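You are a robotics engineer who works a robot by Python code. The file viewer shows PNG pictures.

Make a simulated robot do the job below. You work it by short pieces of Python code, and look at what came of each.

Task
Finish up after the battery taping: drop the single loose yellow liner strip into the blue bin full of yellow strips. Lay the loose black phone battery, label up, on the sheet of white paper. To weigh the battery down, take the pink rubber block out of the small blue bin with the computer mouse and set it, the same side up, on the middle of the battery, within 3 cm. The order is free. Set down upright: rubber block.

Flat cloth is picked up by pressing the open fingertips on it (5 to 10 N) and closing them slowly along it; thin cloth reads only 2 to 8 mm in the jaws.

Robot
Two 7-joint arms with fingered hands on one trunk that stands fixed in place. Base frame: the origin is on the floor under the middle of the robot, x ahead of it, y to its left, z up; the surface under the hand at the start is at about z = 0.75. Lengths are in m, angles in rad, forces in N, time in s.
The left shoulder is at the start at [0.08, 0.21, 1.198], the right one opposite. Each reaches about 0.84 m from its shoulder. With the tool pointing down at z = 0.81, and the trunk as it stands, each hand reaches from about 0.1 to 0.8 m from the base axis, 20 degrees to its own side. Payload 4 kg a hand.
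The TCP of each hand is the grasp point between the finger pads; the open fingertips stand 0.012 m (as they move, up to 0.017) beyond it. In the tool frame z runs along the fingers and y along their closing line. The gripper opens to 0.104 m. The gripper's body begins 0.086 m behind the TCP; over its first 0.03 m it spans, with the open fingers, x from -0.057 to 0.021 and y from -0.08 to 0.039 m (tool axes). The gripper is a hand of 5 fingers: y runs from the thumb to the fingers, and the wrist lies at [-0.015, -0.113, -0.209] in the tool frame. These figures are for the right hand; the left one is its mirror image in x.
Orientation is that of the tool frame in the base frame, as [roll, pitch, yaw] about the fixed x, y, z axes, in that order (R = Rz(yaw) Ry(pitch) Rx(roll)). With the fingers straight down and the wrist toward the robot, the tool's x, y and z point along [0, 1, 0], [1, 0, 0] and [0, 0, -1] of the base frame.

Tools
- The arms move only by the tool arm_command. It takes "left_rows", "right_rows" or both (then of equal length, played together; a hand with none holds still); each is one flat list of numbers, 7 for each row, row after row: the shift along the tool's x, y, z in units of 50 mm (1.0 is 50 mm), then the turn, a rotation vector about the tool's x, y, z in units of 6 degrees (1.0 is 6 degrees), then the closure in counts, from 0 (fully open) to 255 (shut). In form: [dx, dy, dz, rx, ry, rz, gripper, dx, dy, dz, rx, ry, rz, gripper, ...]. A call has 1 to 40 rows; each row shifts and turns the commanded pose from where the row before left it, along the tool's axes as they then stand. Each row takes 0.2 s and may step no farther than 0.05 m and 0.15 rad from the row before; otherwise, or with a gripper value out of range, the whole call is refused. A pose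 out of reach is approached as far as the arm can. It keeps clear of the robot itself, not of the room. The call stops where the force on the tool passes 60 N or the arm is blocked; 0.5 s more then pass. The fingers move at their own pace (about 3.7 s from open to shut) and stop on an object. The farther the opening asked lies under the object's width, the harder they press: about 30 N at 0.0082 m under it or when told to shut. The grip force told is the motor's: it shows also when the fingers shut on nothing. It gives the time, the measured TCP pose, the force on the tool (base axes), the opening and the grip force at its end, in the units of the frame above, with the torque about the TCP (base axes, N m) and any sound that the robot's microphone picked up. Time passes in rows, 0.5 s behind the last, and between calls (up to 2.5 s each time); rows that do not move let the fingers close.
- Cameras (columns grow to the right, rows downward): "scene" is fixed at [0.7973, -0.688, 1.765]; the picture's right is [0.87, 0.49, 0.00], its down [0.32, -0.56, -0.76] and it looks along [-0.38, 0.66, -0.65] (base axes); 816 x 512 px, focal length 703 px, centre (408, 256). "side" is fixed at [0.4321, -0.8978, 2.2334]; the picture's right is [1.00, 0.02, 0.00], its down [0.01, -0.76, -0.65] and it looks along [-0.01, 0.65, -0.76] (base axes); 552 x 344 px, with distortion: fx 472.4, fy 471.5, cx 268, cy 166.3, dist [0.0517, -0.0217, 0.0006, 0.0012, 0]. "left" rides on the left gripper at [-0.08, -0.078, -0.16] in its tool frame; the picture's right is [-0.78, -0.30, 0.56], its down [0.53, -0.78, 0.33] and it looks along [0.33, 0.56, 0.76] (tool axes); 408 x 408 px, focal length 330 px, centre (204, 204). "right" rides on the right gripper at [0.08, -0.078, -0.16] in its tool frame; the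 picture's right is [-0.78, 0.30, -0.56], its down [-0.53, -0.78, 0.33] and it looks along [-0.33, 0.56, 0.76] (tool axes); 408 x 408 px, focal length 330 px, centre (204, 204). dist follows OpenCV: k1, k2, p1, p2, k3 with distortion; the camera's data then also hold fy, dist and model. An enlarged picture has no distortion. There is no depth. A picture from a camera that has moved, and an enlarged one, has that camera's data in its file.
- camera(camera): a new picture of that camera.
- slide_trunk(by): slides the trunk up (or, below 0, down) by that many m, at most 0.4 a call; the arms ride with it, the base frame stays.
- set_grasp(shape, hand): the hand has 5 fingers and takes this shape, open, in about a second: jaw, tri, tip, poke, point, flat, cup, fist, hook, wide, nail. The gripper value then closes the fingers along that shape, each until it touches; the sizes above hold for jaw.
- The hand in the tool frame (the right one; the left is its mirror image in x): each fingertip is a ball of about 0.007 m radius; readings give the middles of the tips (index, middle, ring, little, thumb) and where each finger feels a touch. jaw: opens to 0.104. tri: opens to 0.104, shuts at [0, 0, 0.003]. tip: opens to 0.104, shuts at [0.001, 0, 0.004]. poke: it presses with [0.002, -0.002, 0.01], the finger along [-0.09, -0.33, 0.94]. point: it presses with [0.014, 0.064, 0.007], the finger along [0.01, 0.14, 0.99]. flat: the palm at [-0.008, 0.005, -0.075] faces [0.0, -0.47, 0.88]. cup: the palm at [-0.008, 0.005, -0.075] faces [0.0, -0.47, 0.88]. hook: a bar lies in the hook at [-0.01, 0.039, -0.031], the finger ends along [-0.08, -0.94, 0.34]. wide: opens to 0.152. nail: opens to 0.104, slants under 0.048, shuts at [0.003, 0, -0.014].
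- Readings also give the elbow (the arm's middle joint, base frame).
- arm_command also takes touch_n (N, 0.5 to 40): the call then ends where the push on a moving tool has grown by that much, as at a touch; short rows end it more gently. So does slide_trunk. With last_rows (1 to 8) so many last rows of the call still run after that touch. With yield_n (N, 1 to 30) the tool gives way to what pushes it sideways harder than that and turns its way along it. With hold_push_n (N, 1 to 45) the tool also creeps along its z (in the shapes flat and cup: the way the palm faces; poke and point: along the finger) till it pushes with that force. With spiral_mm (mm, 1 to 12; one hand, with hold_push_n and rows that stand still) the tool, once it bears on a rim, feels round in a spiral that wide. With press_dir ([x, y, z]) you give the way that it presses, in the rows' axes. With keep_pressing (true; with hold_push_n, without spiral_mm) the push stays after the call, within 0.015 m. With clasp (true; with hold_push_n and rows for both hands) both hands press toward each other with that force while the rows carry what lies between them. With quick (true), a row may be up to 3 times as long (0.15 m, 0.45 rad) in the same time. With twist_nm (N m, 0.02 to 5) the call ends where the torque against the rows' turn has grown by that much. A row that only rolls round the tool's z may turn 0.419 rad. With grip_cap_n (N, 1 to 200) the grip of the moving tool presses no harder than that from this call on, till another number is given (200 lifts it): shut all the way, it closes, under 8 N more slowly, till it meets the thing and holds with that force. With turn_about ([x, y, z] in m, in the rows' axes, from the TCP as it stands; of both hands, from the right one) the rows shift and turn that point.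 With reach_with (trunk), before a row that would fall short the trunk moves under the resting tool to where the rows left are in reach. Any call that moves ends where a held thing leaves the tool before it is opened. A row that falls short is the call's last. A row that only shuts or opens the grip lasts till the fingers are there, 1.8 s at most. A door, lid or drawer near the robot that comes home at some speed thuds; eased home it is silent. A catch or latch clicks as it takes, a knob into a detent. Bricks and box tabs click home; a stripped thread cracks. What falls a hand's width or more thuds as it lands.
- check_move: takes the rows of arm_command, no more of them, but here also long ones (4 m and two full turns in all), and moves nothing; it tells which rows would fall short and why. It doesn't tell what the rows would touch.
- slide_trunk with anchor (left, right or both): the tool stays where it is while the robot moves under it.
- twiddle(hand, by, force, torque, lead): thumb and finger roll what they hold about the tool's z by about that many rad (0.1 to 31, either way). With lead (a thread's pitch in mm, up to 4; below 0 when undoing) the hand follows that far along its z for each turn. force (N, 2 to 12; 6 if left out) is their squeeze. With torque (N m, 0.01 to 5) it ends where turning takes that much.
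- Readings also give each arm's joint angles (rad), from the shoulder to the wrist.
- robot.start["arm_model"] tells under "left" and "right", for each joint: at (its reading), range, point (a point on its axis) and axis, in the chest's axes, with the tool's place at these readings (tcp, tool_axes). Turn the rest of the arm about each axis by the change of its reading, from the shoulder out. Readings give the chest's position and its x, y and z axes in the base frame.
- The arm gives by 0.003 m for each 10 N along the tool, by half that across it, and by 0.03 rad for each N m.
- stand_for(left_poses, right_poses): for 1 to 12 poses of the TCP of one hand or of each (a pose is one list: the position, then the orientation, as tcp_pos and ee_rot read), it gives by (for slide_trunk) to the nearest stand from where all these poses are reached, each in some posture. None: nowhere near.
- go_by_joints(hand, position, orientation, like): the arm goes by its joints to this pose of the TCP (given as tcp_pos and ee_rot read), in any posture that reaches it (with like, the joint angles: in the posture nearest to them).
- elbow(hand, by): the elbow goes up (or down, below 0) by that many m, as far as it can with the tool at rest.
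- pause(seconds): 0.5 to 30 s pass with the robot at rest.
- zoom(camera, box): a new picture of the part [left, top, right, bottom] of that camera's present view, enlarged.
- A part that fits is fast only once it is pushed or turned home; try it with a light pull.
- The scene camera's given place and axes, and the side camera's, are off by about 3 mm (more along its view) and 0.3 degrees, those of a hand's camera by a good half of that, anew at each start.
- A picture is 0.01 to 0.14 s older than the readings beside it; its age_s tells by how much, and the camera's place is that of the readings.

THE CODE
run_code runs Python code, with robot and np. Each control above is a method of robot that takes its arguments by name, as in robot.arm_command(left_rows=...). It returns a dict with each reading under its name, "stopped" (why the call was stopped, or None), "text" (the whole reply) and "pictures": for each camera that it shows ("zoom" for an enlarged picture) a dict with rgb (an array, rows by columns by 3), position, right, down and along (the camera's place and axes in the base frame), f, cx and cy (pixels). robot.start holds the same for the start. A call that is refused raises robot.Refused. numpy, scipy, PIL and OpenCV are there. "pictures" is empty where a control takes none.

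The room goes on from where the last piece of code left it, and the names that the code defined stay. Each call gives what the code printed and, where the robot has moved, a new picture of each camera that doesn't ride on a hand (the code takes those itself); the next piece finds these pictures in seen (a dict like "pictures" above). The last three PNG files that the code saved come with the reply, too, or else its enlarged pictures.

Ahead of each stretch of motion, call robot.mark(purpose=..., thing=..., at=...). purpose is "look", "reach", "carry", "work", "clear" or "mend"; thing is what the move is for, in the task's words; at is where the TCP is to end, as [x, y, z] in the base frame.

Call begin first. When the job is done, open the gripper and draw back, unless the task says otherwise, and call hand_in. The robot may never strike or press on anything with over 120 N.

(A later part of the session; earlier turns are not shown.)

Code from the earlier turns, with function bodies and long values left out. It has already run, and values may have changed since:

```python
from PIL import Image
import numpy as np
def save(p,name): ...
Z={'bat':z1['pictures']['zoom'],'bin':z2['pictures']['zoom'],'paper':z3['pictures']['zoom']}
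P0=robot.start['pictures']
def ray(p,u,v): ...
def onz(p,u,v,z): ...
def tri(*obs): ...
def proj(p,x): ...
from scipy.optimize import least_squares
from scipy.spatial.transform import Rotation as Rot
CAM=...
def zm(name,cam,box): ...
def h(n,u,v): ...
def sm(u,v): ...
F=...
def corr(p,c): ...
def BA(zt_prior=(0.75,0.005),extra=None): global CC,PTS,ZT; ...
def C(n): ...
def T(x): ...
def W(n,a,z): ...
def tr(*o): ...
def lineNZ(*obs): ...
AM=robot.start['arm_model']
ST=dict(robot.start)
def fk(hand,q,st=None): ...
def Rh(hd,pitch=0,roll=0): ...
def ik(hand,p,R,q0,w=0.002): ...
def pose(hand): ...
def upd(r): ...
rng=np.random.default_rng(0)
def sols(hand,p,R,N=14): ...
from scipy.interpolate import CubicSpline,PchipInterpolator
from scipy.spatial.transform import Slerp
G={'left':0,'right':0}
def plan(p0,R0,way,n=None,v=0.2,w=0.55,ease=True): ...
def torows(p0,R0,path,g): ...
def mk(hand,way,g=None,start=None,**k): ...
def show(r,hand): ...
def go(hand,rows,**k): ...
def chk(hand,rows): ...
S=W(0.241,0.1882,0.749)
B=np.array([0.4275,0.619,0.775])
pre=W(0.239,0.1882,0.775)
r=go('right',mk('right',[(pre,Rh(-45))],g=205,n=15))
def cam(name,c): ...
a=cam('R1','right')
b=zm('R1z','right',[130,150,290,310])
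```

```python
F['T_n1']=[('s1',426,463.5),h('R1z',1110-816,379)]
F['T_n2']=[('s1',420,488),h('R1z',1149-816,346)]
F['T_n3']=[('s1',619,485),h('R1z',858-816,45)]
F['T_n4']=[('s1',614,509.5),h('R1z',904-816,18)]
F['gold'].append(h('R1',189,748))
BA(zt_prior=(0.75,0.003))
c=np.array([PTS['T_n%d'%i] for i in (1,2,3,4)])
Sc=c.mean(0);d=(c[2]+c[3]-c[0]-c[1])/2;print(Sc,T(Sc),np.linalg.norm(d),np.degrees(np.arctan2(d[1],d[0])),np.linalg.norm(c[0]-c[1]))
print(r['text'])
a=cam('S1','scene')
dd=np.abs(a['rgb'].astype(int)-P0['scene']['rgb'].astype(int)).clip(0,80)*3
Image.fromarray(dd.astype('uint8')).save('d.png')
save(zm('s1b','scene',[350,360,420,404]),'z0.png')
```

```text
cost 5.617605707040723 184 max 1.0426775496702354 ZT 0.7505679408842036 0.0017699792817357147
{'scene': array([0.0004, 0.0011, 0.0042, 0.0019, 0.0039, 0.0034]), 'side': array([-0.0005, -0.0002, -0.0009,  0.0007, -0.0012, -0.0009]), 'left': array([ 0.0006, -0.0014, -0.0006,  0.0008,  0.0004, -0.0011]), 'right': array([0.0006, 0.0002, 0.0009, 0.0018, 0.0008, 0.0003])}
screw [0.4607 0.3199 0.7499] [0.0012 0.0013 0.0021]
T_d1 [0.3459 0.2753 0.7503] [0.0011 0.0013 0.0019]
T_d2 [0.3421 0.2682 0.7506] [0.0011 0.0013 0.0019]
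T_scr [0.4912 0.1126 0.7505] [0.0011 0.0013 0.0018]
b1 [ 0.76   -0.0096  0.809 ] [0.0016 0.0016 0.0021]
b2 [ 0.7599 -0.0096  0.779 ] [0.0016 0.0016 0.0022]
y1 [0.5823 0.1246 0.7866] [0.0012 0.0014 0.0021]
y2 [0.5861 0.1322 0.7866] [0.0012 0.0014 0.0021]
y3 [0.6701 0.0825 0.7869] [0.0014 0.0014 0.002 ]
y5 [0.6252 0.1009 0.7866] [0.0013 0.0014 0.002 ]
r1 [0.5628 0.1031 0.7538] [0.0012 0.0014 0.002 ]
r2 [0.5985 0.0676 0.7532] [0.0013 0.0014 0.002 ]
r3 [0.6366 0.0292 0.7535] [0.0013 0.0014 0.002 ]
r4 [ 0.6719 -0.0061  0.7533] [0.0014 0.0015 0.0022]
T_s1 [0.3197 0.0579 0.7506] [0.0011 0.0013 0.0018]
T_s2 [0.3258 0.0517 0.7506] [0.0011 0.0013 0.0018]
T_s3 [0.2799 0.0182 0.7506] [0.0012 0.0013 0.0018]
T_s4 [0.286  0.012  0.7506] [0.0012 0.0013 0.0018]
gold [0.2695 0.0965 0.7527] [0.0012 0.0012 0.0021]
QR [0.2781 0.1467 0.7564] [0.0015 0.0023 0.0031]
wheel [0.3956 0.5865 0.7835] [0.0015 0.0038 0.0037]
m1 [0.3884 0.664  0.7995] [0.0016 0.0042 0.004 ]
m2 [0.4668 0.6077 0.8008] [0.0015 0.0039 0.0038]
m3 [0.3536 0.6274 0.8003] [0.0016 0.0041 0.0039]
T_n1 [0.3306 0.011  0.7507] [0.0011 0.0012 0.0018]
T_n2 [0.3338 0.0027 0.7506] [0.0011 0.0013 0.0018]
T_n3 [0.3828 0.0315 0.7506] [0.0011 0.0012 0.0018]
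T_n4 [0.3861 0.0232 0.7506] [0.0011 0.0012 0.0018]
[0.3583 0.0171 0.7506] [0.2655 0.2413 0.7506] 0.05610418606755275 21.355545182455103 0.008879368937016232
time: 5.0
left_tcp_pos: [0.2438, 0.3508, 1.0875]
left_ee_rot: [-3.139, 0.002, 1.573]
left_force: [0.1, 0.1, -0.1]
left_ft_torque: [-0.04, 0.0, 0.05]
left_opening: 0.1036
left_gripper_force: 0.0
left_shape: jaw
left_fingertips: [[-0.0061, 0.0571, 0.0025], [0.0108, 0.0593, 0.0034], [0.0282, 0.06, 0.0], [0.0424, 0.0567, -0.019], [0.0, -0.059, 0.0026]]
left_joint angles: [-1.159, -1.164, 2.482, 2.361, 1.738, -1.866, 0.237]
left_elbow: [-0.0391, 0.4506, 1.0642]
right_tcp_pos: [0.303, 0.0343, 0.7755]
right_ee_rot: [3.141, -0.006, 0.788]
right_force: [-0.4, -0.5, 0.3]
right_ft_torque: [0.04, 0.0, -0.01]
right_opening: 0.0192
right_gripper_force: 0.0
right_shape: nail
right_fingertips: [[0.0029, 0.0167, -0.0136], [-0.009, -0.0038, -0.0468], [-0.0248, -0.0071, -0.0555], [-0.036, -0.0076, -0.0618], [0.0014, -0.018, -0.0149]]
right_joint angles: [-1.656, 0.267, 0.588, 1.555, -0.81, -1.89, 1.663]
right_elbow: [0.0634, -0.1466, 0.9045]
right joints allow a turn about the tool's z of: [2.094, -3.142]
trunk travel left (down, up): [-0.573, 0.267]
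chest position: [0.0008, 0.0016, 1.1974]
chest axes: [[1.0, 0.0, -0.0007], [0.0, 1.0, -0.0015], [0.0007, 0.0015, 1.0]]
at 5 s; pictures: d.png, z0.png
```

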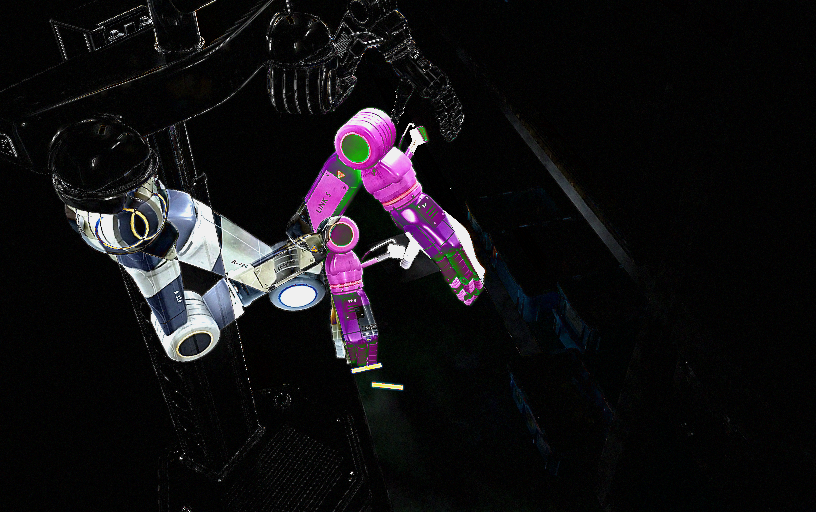

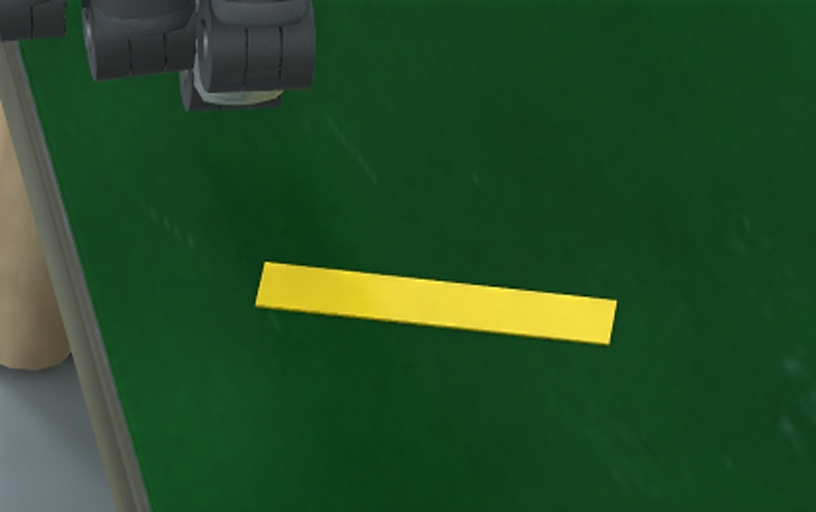

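```python
Rs=Rh(21.36-90)
pS=Sc-Rs@np.array([0.002,-0.0006,0]);pS[2]=0.751
chk('right',mk('right',[(pS,Rs),(pS-[0,0,0.012],Rs)]))
sols('right',pS,Rs,N=6)
```

```text
6 every row is in reach
right fingertips at the last pose, as now bent (base frame): [[0.364, 0.002, 0.751], [0.346, 0.017, 0.785], [0.33, 0.014, 0.793], [0.319, 0.011, 0.8], [0.351, 0.034, 0.753]]
   0 [-1.42  0.46  0.68  1.26 -0.9  -1.86  1.86] [ 0.09 -0.09  0.92] 0.15
   1 [-0.91  0.4  -0.1   1.26 -0.53 -2.01  2.04] [ 0.14 -0.13  0.91] 0.0
   3 [-0.45  1.43 -2.34  1.26 -1.59  1.44 -0.16] [ 0.35 -0.09  1.17] 0.23
   4 [ 1.45 -1.11 -1.27  1.26  1.26  1.2  -1.39] [0.03 0.06 1.07] 0.04
   5 [-0.4   1.37 -2.23  1.26 -1.71  1.52 -0.16] [ 0.36 -0.11  1.15] 0.34
at 5 s; pictures: scene, side
```

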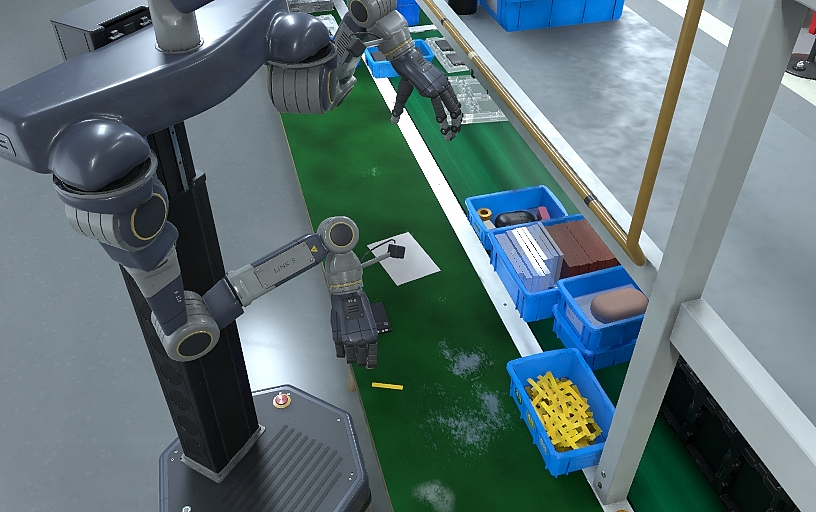

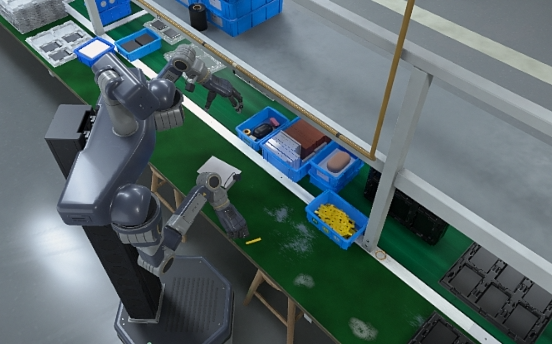

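```python
def mark(p,t,at): robot.mark(purpose=p,thing=t,at=[float(x) for x in at])
mark('reach','yellow liner strip',pS-[0,0,0.008])
r=go('right',mk('right',[(pS,Rs)],n=7))
def handpic(nm,c,box,fn='z1.png'):
    a=cam(nm,c);b=zm(nm+'z',c,box)
    Image.fromarray(np.hstack([a['rgb'],b['rgb']])).resize((1632,816),Image.LANCZOS).save(fn)
handpic('R2','right',[140,200,260,320])
save(zm('s2','scene',[340,345,440,408]),'z0.png')
a=zm('si2','side',[225,218,281,253]);Image.fromarray(a['rgb']).resize((1104,694),Image.LANCZOS).save('z2.png')
```

```text
t 6.9 stopped None
   right_tcp_pos: [0.3557, 0.0166, 0.7507]
   right_ee_rot: [-3.14, 0.001, 0.37]
   right_force: [-0.4, 0.2, 1.0]
   right_ft_torque: [-0.01, 0.02, 0.01]
   right_opening: 0.0192
   right_gripper_force: 0.0
   right_shape: nail
   right_fingertips: [[0.0029, 0.0167, -0.0136], [-0.009, -0.0038, -0.0468], [-0.0248, -0.0071, -0.0555], [-0.036, -0.0076, -0.0618], [0.0014, -0.018, -0.0149]]
   right_joint angles: [-1.429, 0.463, 0.684, 1.267, -0.899, -1.864, 1.868]
   right_elbow: [0.085, -0.0918, 0.9229]
   right joints allow a turn about the tool's z of: [1.571, -3.665]
   chest position: [0.001, 0.0018, 1.1974]
at 7 s; pictures: scene, side, z1.png, z0.png, z2.png
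```

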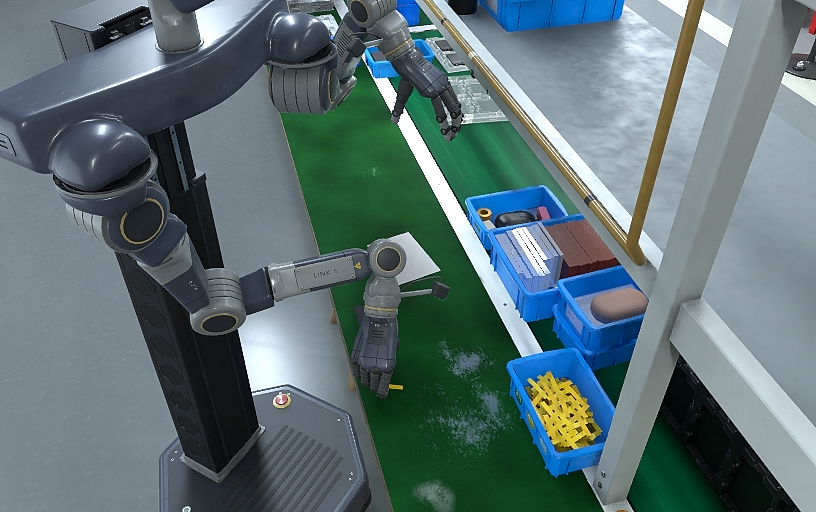

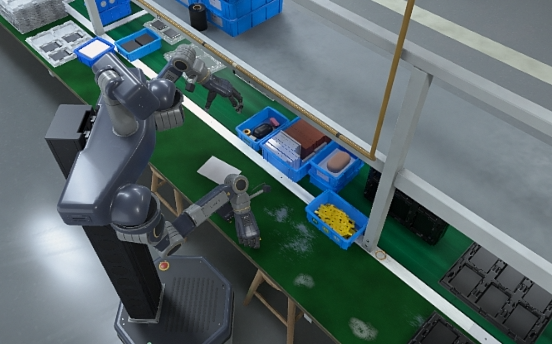

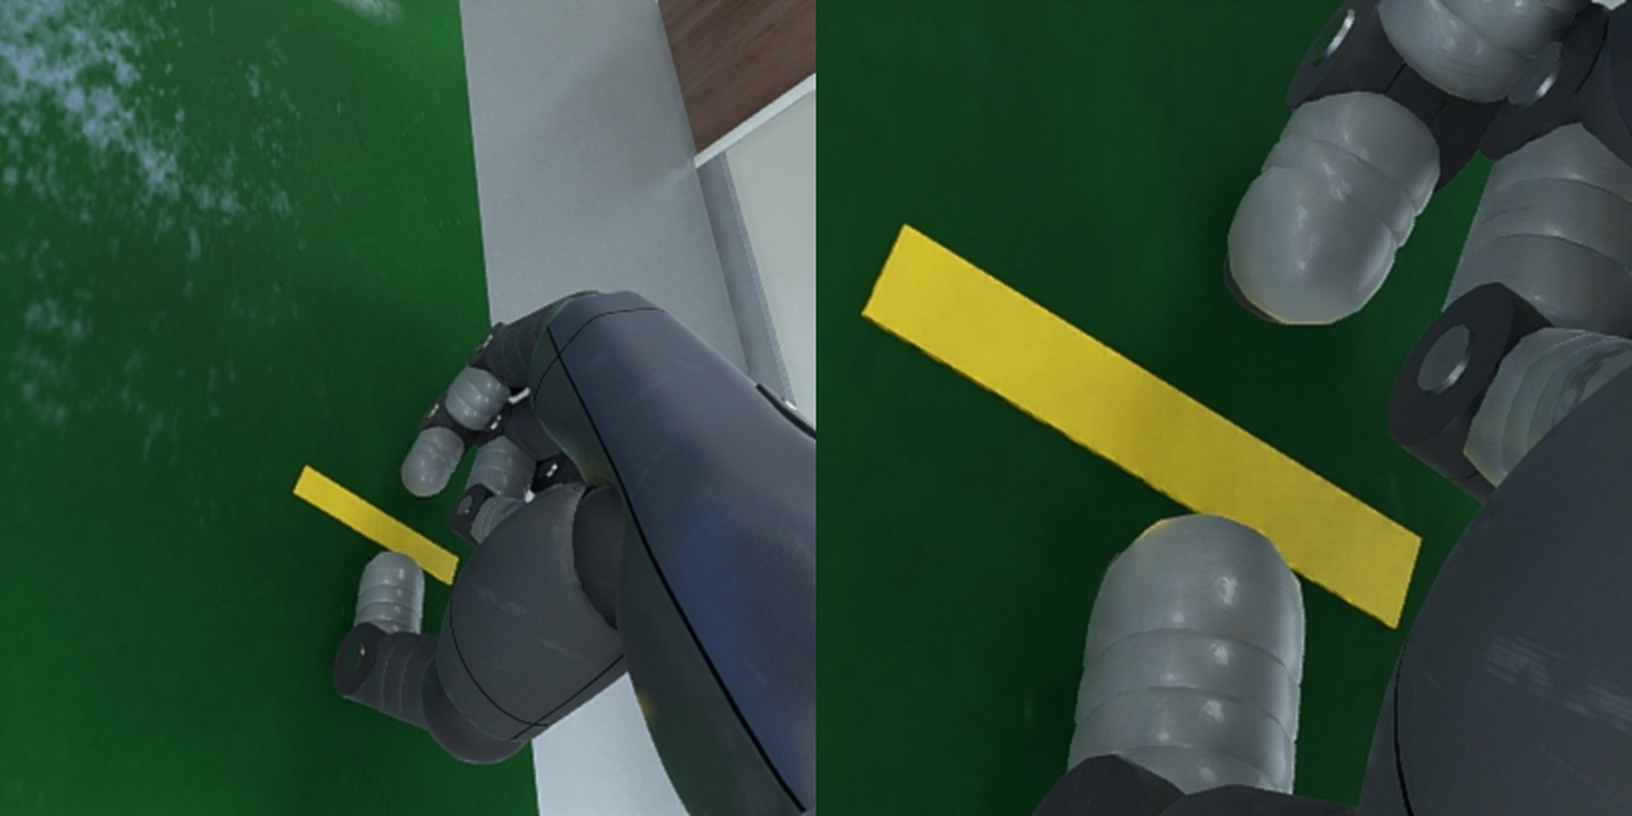

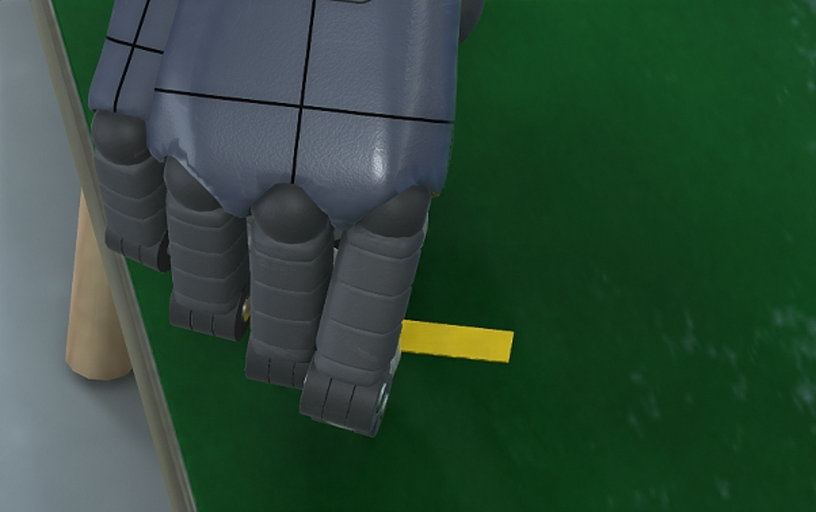

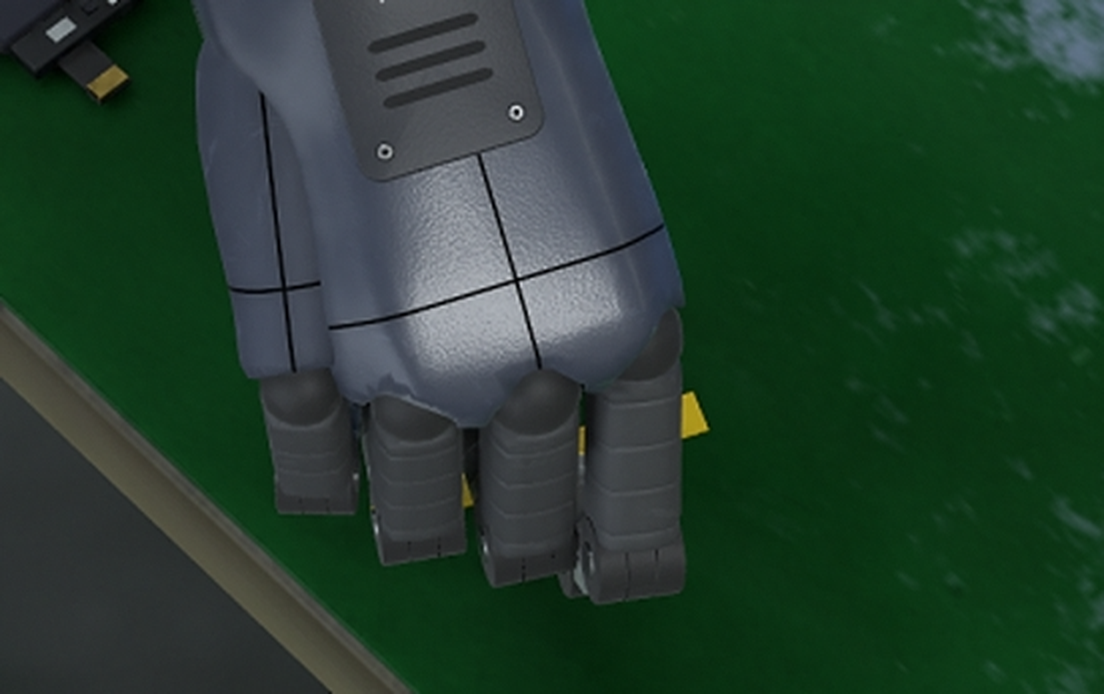

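```python
p,R=pose('right')
cs=np.array([onz(C('R2z'),(u-816)/2,v/2,ZT) for u,v in [(905,224),(862,314),(1396,628),(1422,539)]])
loc=(cs-p)@R;print(loc,loc.mean(0))
for t in (0,4): print(proj(C('R2z'),p+R@np.array(ST['right_fingertips'][t]))*2+[816,0])
if abs(loc.mean(0)[1]+0.0006)<0.002:
    r=go('right',[0,0,0.05,0,0,0,205]*2+[0,0,0,0,0,0,205]*5,hold_push_n=3)
    handpic('R3','right',[140,200,260,320])
```

```text
[[ 0.0299  0.0027  0.0001]
 [ 0.03   -0.0059  0.0001]
 [-0.0259 -0.0059  0.0002]
 [-0.0261  0.0028  0.0002]] [ 0.002  -0.0016  0.0001]
[1305.7845  205.6258]
[1201.708   589.4894]
t 8.7 stopped None
   right_tcp_pos: [0.3559, 0.0179, 0.742]
   right_ee_rot: [3.141, -0.001, 0.371]
   right_force: [0.2, 0.6, 2.8]
   right_mean force: [0.26, 0.23, 2.41]
   right_ft_torque: [-0.02, -0.02, -0.01]
   right_opening: 0.0208
   right_gripper_force: 0.0
   right_shape: nail
   right_fingertips: [[0.0028, 0.0171, -0.0138], [-0.009, -0.0038, -0.0468], [-0.0248, -0.0071, -0.0555], [-0.036, -0.0076, -0.0618], [0.0014, -0.018, -0.0149]]
   right_touch: [[0.0061, 0.015, -0.0075], -, -, -, -]
   right_joint angles: [-1.428, 0.456, 0.684, 1.246, -0.892, -1.845, 1.885]
   right_elbow: [0.0816, -0.0895, 0.9203]
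   right joints allow a turn about the tool's z of: [1.571, -3.84]
   chest position: [0.0009, 0.002, 1.1974]
at 9 s; pictures: scene, side, z1.png
```

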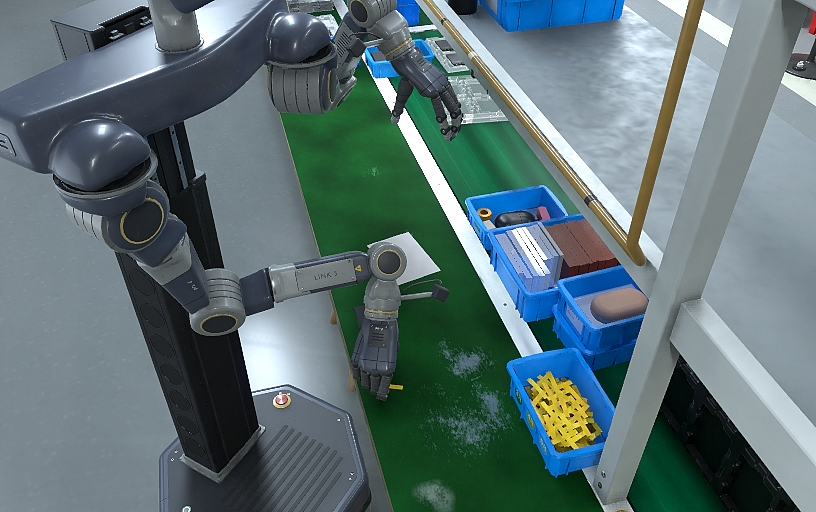

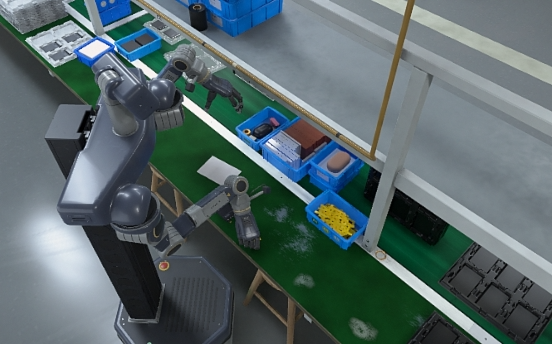

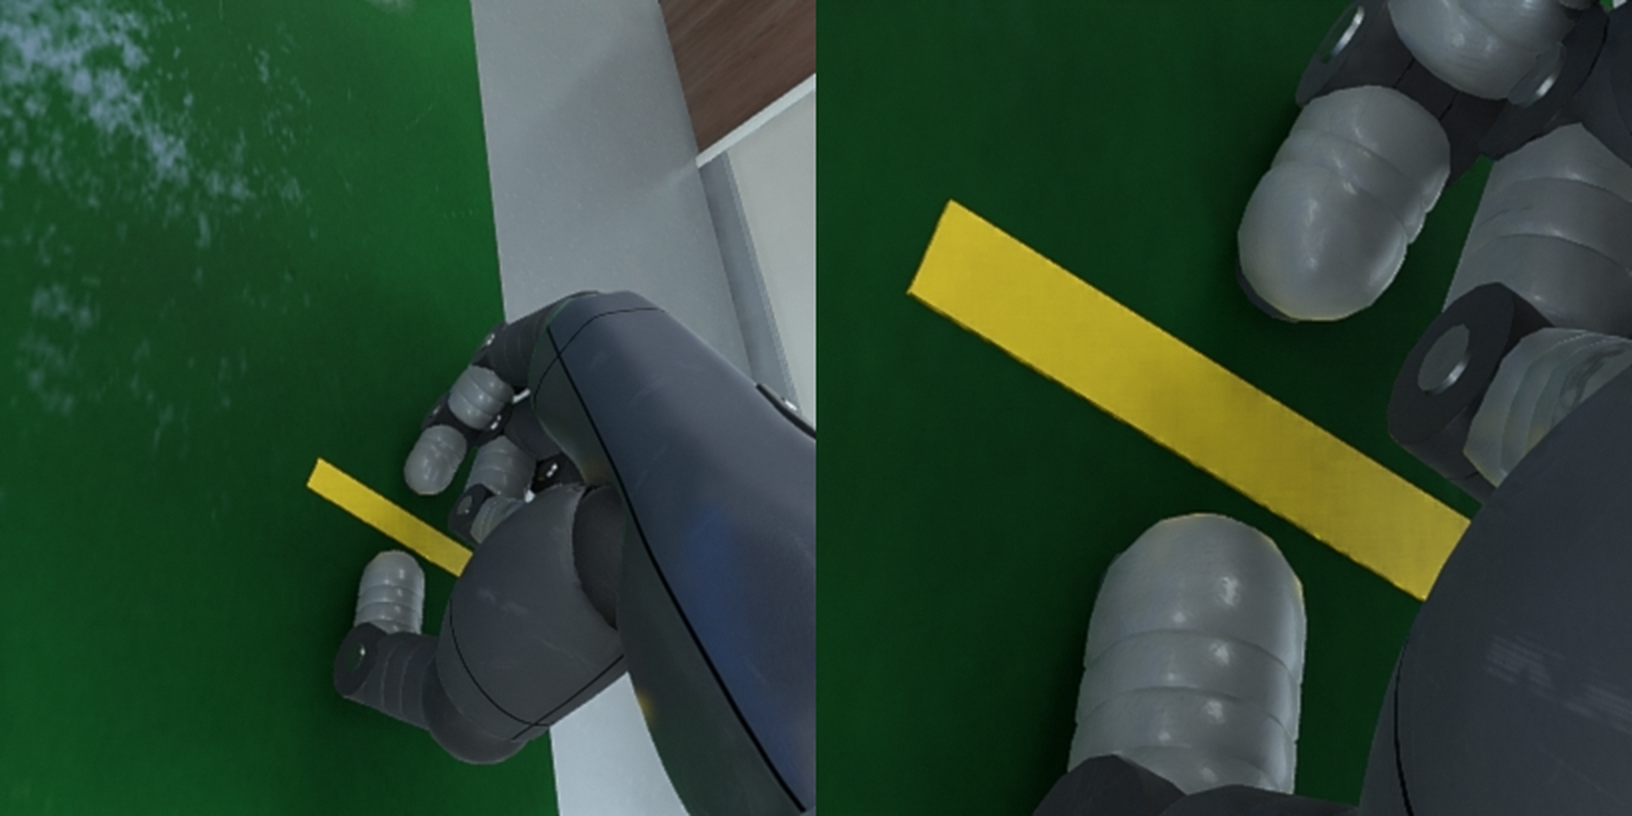

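```python
r=go('right',[0,0,0,-0.25,0,0,205]+[0,0,0,0,0,0,255]*6,hold_push_n=3,grip_cap_n=5)
handpic('R4','right',[140,200,260,320])
```

```text
t 11.6 stopped None
   right_tcp_pos: [0.3565, 0.0169, 0.7425]
   right_ee_rot: [3.116, 0.003, 0.373]
   right_force: [0.6, 0.8, 3.1]
   right_mean force: [-0.25, 0.34, 2.74]
   right_ft_torque: [-0.02, -0.04, 0.02]
   right_opening: 0.0001
   right_gripper_force: 4.6
   right_shape: nail
   right_fingertips: [[0.0049, 0.0021, -0.0152], [-0.0083, -0.0028, -0.0572], [-0.0249, -0.0052, -0.064], [-0.0367, -0.0059, -0.0693], [0.0028, -0.0087, -0.016]]
   right_joint angles: [-1.424, 0.464, 0.674, 1.22, -0.913, -1.85, 1.895]
   right_elbow: [0.0833, -0.0894, 0.926]
   right joints allow a turn about the tool's z of: [1.396, -3.84]
   chest position: [0.0007, 0.002, 1.1975]
at 12 s; pictures: scene, side, z1.png
```

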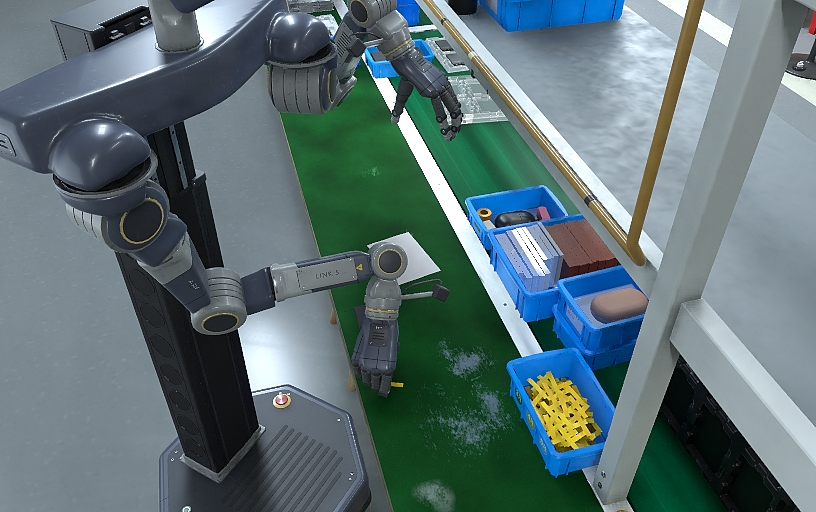

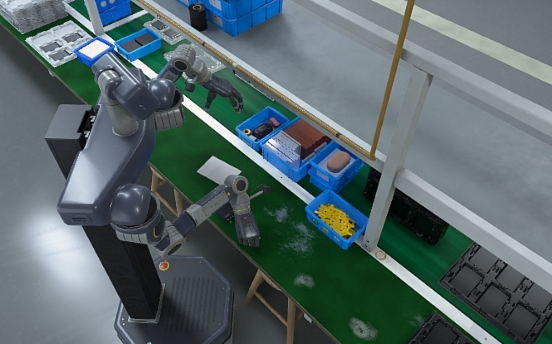

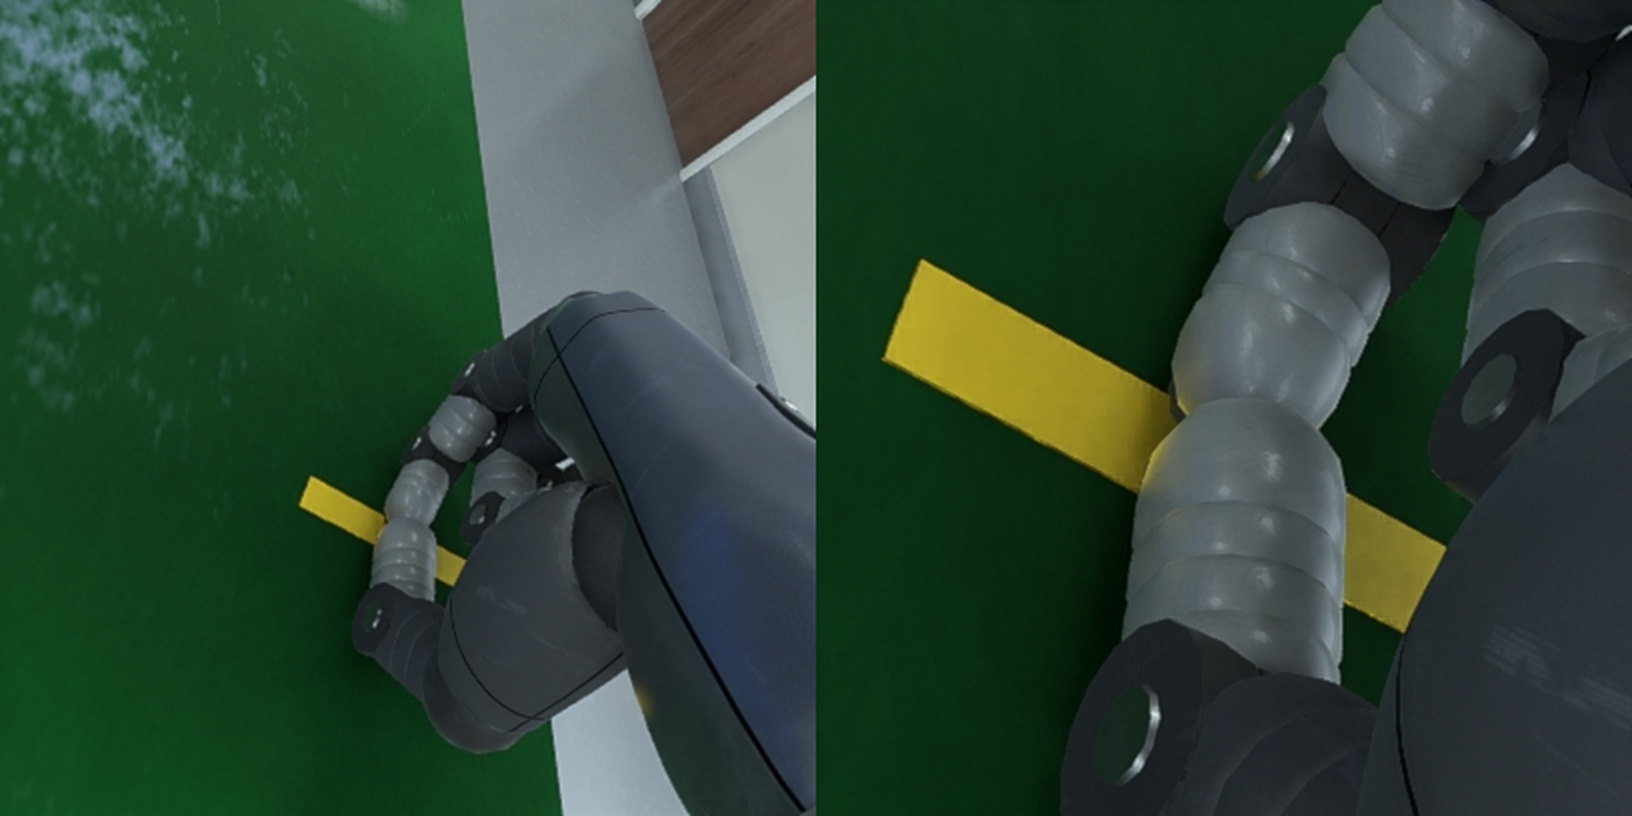

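```python
print(r['text'])
YB=np.array([0.635,0.098,0.835])
mark('carry','yellow liner strip',YB)
r=go('right',[0,0,-0.08,0,0,0,255]+[0,0,-0.16,0,0,0,255])
handpic('R5','right',[140,200,260,320])
save(zm('s2','scene',[340,345,440,408]),'z0.png')
```

```text
time: 11.6
left_tcp_pos: [0.2454, 0.3519, 1.0867]
left_ee_rot: [-3.139, 0.002, 1.573]
left_force: [-0.6, -0.5, -0.2]
left_mean force: [0.1, 0.13, 0.12]
left_ft_torque: [0.02, 0.02, 0.0]
left_opening: 0.1036
left_gripper_force: 0.1
left_shape: jaw
left_fingertips: [[-0.0061, 0.0571, 0.0025], [0.0108, 0.0593, 0.0034], [0.0282, 0.06, 0.0], [0.0424, 0.0567, -0.019], [0.0, -0.059, 0.0026]]
left_joint angles: [-1.161, -1.164, 2.482, 2.363, 1.738, -1.866, 0.239]
left_elbow: [-0.0391, 0.4506, 1.0642]
right_tcp_pos: [0.3565, 0.0169, 0.7425]
right_ee_rot: [3.116, 0.003, 0.373]
right_force: [0.6, 0.8, 3.1]
right_mean force: [-0.25, 0.34, 2.74]
right_ft_torque: [-0.02, -0.04, 0.02]
right_opening: 0.0001
right_gripper_force: 4.6
right_shape: nail
right_fingertips: [[0.0049, 0.0021, -0.0152], [-0.0083, -0.0028, -0.0572], [-0.0249, -0.0052, -0.064], [-0.0367, -0.0059, -0.0693], [0.0028, -0.0087, -0.016]]
right_joint angles: [-1.424, 0.464, 0.674, 1.22, -0.913, -1.85, 1.895]
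right_elbow: [0.0833, -0.0894, 0.926]
right joints allow a turn about the tool's z of: [1.396, -3.84]
trunk travel left (down, up): [-0.573, 0.267]
chest position: [0.0007, 0.002, 1.1975]
chest axes: [[1.0, 0.0, -0.0007], [0.0, 1.0, -0.0017], [0.0007, 0.0017, 1.0]]
t 12.3 stopped stopped in row 2 (right hand): the held thing left the tool; the commanded pose is now the measured one
   right_tcp_pos: [0.3554, 0.0165, 0.7529]
   right_ee_rot: [3.113, 0.007, 0.374]
   right_force: [-0.3, -0.3, 0.3]
   right_ft_torque: [0.0, 0.02, -0.01]
   right_opening: 0.0001
   right_gripper_force: 4.7
   right_shape: nail
   right_fingertips: [[0.0053, 0.0042, -0.0147], [-0.0083, -0.0028, -0.0572], [-0.0249, -0.0052, -0.064], [-0.0367, -0.0059, -0.0693], [0.0028, -0.0087, -0.016]]
   right_joint angles: [-1.424, 0.469, 0.667, 1.251, -0.92, -1.878, 1.871]
   right_elbow: [0.0882, -0.0869, 0.924]
   right joints allow a turn about the tool's z of: [1.571, -3.665]
   chest position: [0.0009, 0.0019, 1.1974]
   stopped in row 2 (right hand): the held thing left the tool; the commanded pose is now the measured one
at 12 s; pictures: scene, side, z1.png, z0.png
```

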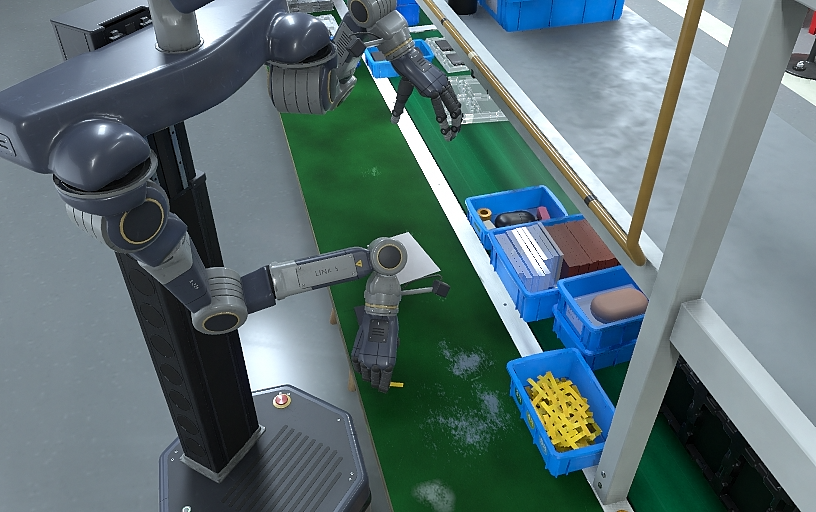

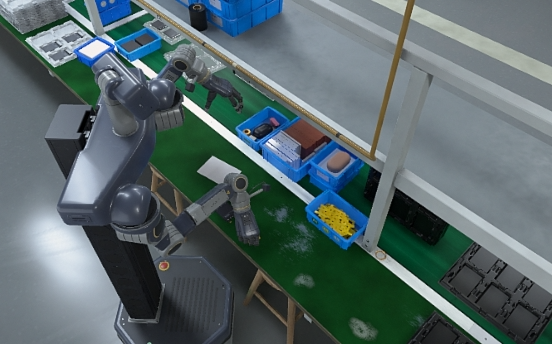

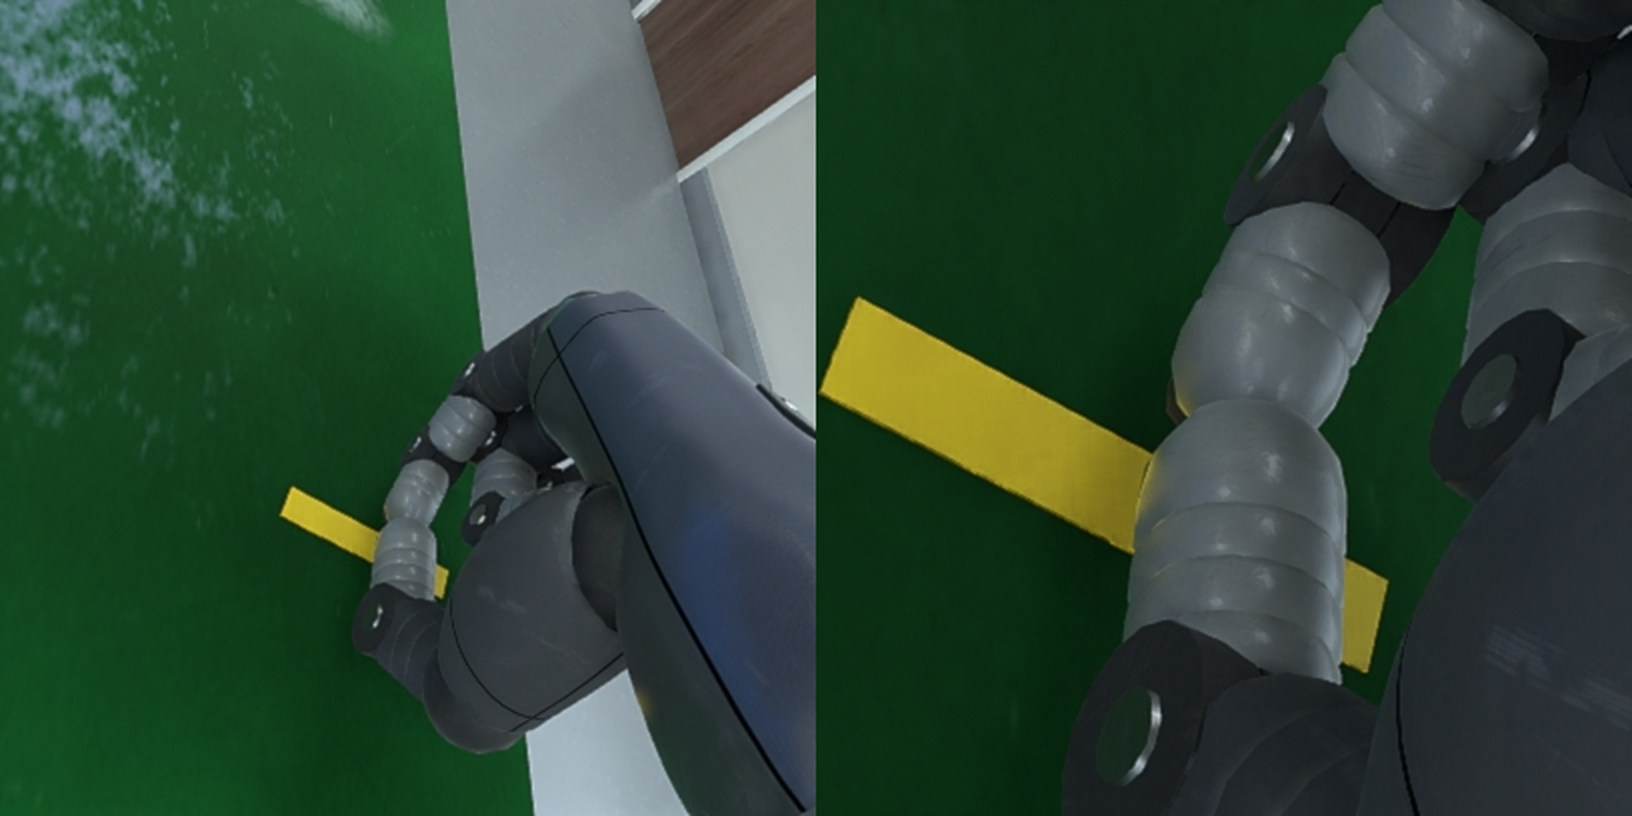

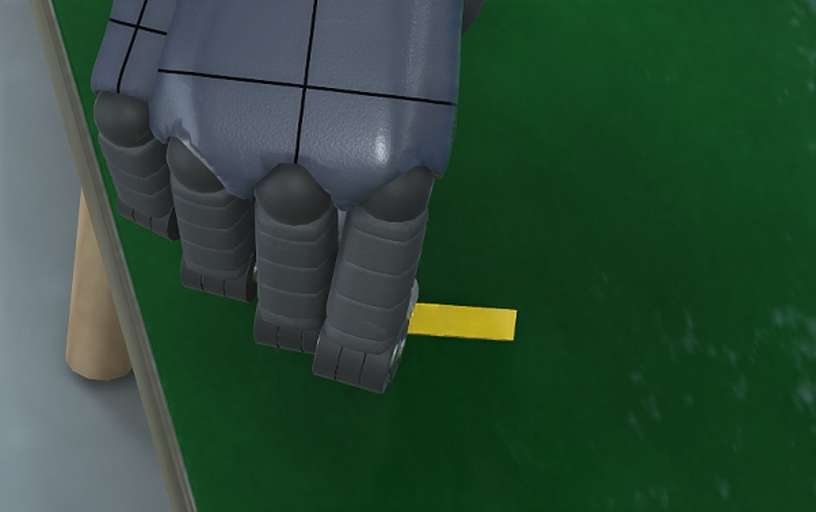

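```python
p,R=pose('right')
cs=np.array([onz(C('R5z'),(u-816)/2,v/2,ZT) for u,v in [(858,296),(820,391),(1368,672),(1388,580)]])
print(cs,[T(c) for c in cs]);loc=(cs-p)@R;print(loc,loc.mean(0))
p4=np.array([0.3565,0.0169,0.7425]);R4=Rot.from_euler('xyz',[3.116,0.003,0.373]).as_matrix()
print((cs-p4)@R4)
a=zm('n1','right',[180,235,230,285]);b=zm('n2','left',[225,350,280,405]);c=zm('n3','left',[140,160,210,230])
Image.fromarray(np.hstack([a['rgb'],b['rgb'],c['rgb']])).resize((1836,612),Image.LANCZOS).save('z1.png')
a=zm('n4','scene',[385,95,470,148]);Image.fromarray((255*(a['rgb']/255.)**0.7).astype('uint8')).resize((1632,1024),Image.LANCZOS).save('z0.png')
a=zm('n5','side',[205,85,255,117]);Image.fromarray((255*(a['rgb']/255.)**0.7).astype('uint8')).resize((1104,694),Image.LANCZOS).save('z2.png')
```

```text
[[0.384  0.0314 0.7506]
 [0.3805 0.0393 0.7506]
 [0.3298 0.0164 0.7506]
 [0.3334 0.0086 0.7506]] [array([0.2937, 0.2493, 0.7506]), array([0.2968, 0.2413, 0.7506]), array([0.2448, 0.2216, 0.7506]), array([0.2418, 0.2297, 0.7506])]
[[ 0.0321 -0.0035  0.002 ]
 [ 0.0317 -0.0121  0.0018]
 [-0.0238 -0.0093  0.0022]
 [-0.0234 -0.0008  0.0025]] [ 0.0041 -0.0064  0.0021]
[[ 0.0309 -0.0033 -0.0082]
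 [ 0.0305 -0.0119 -0.0085]
 [-0.0251 -0.009  -0.0082]
 [-0.0246 -0.0005 -0.008 ]]
at 12 s; pictures: z1.png, z0.png, z2.png
```

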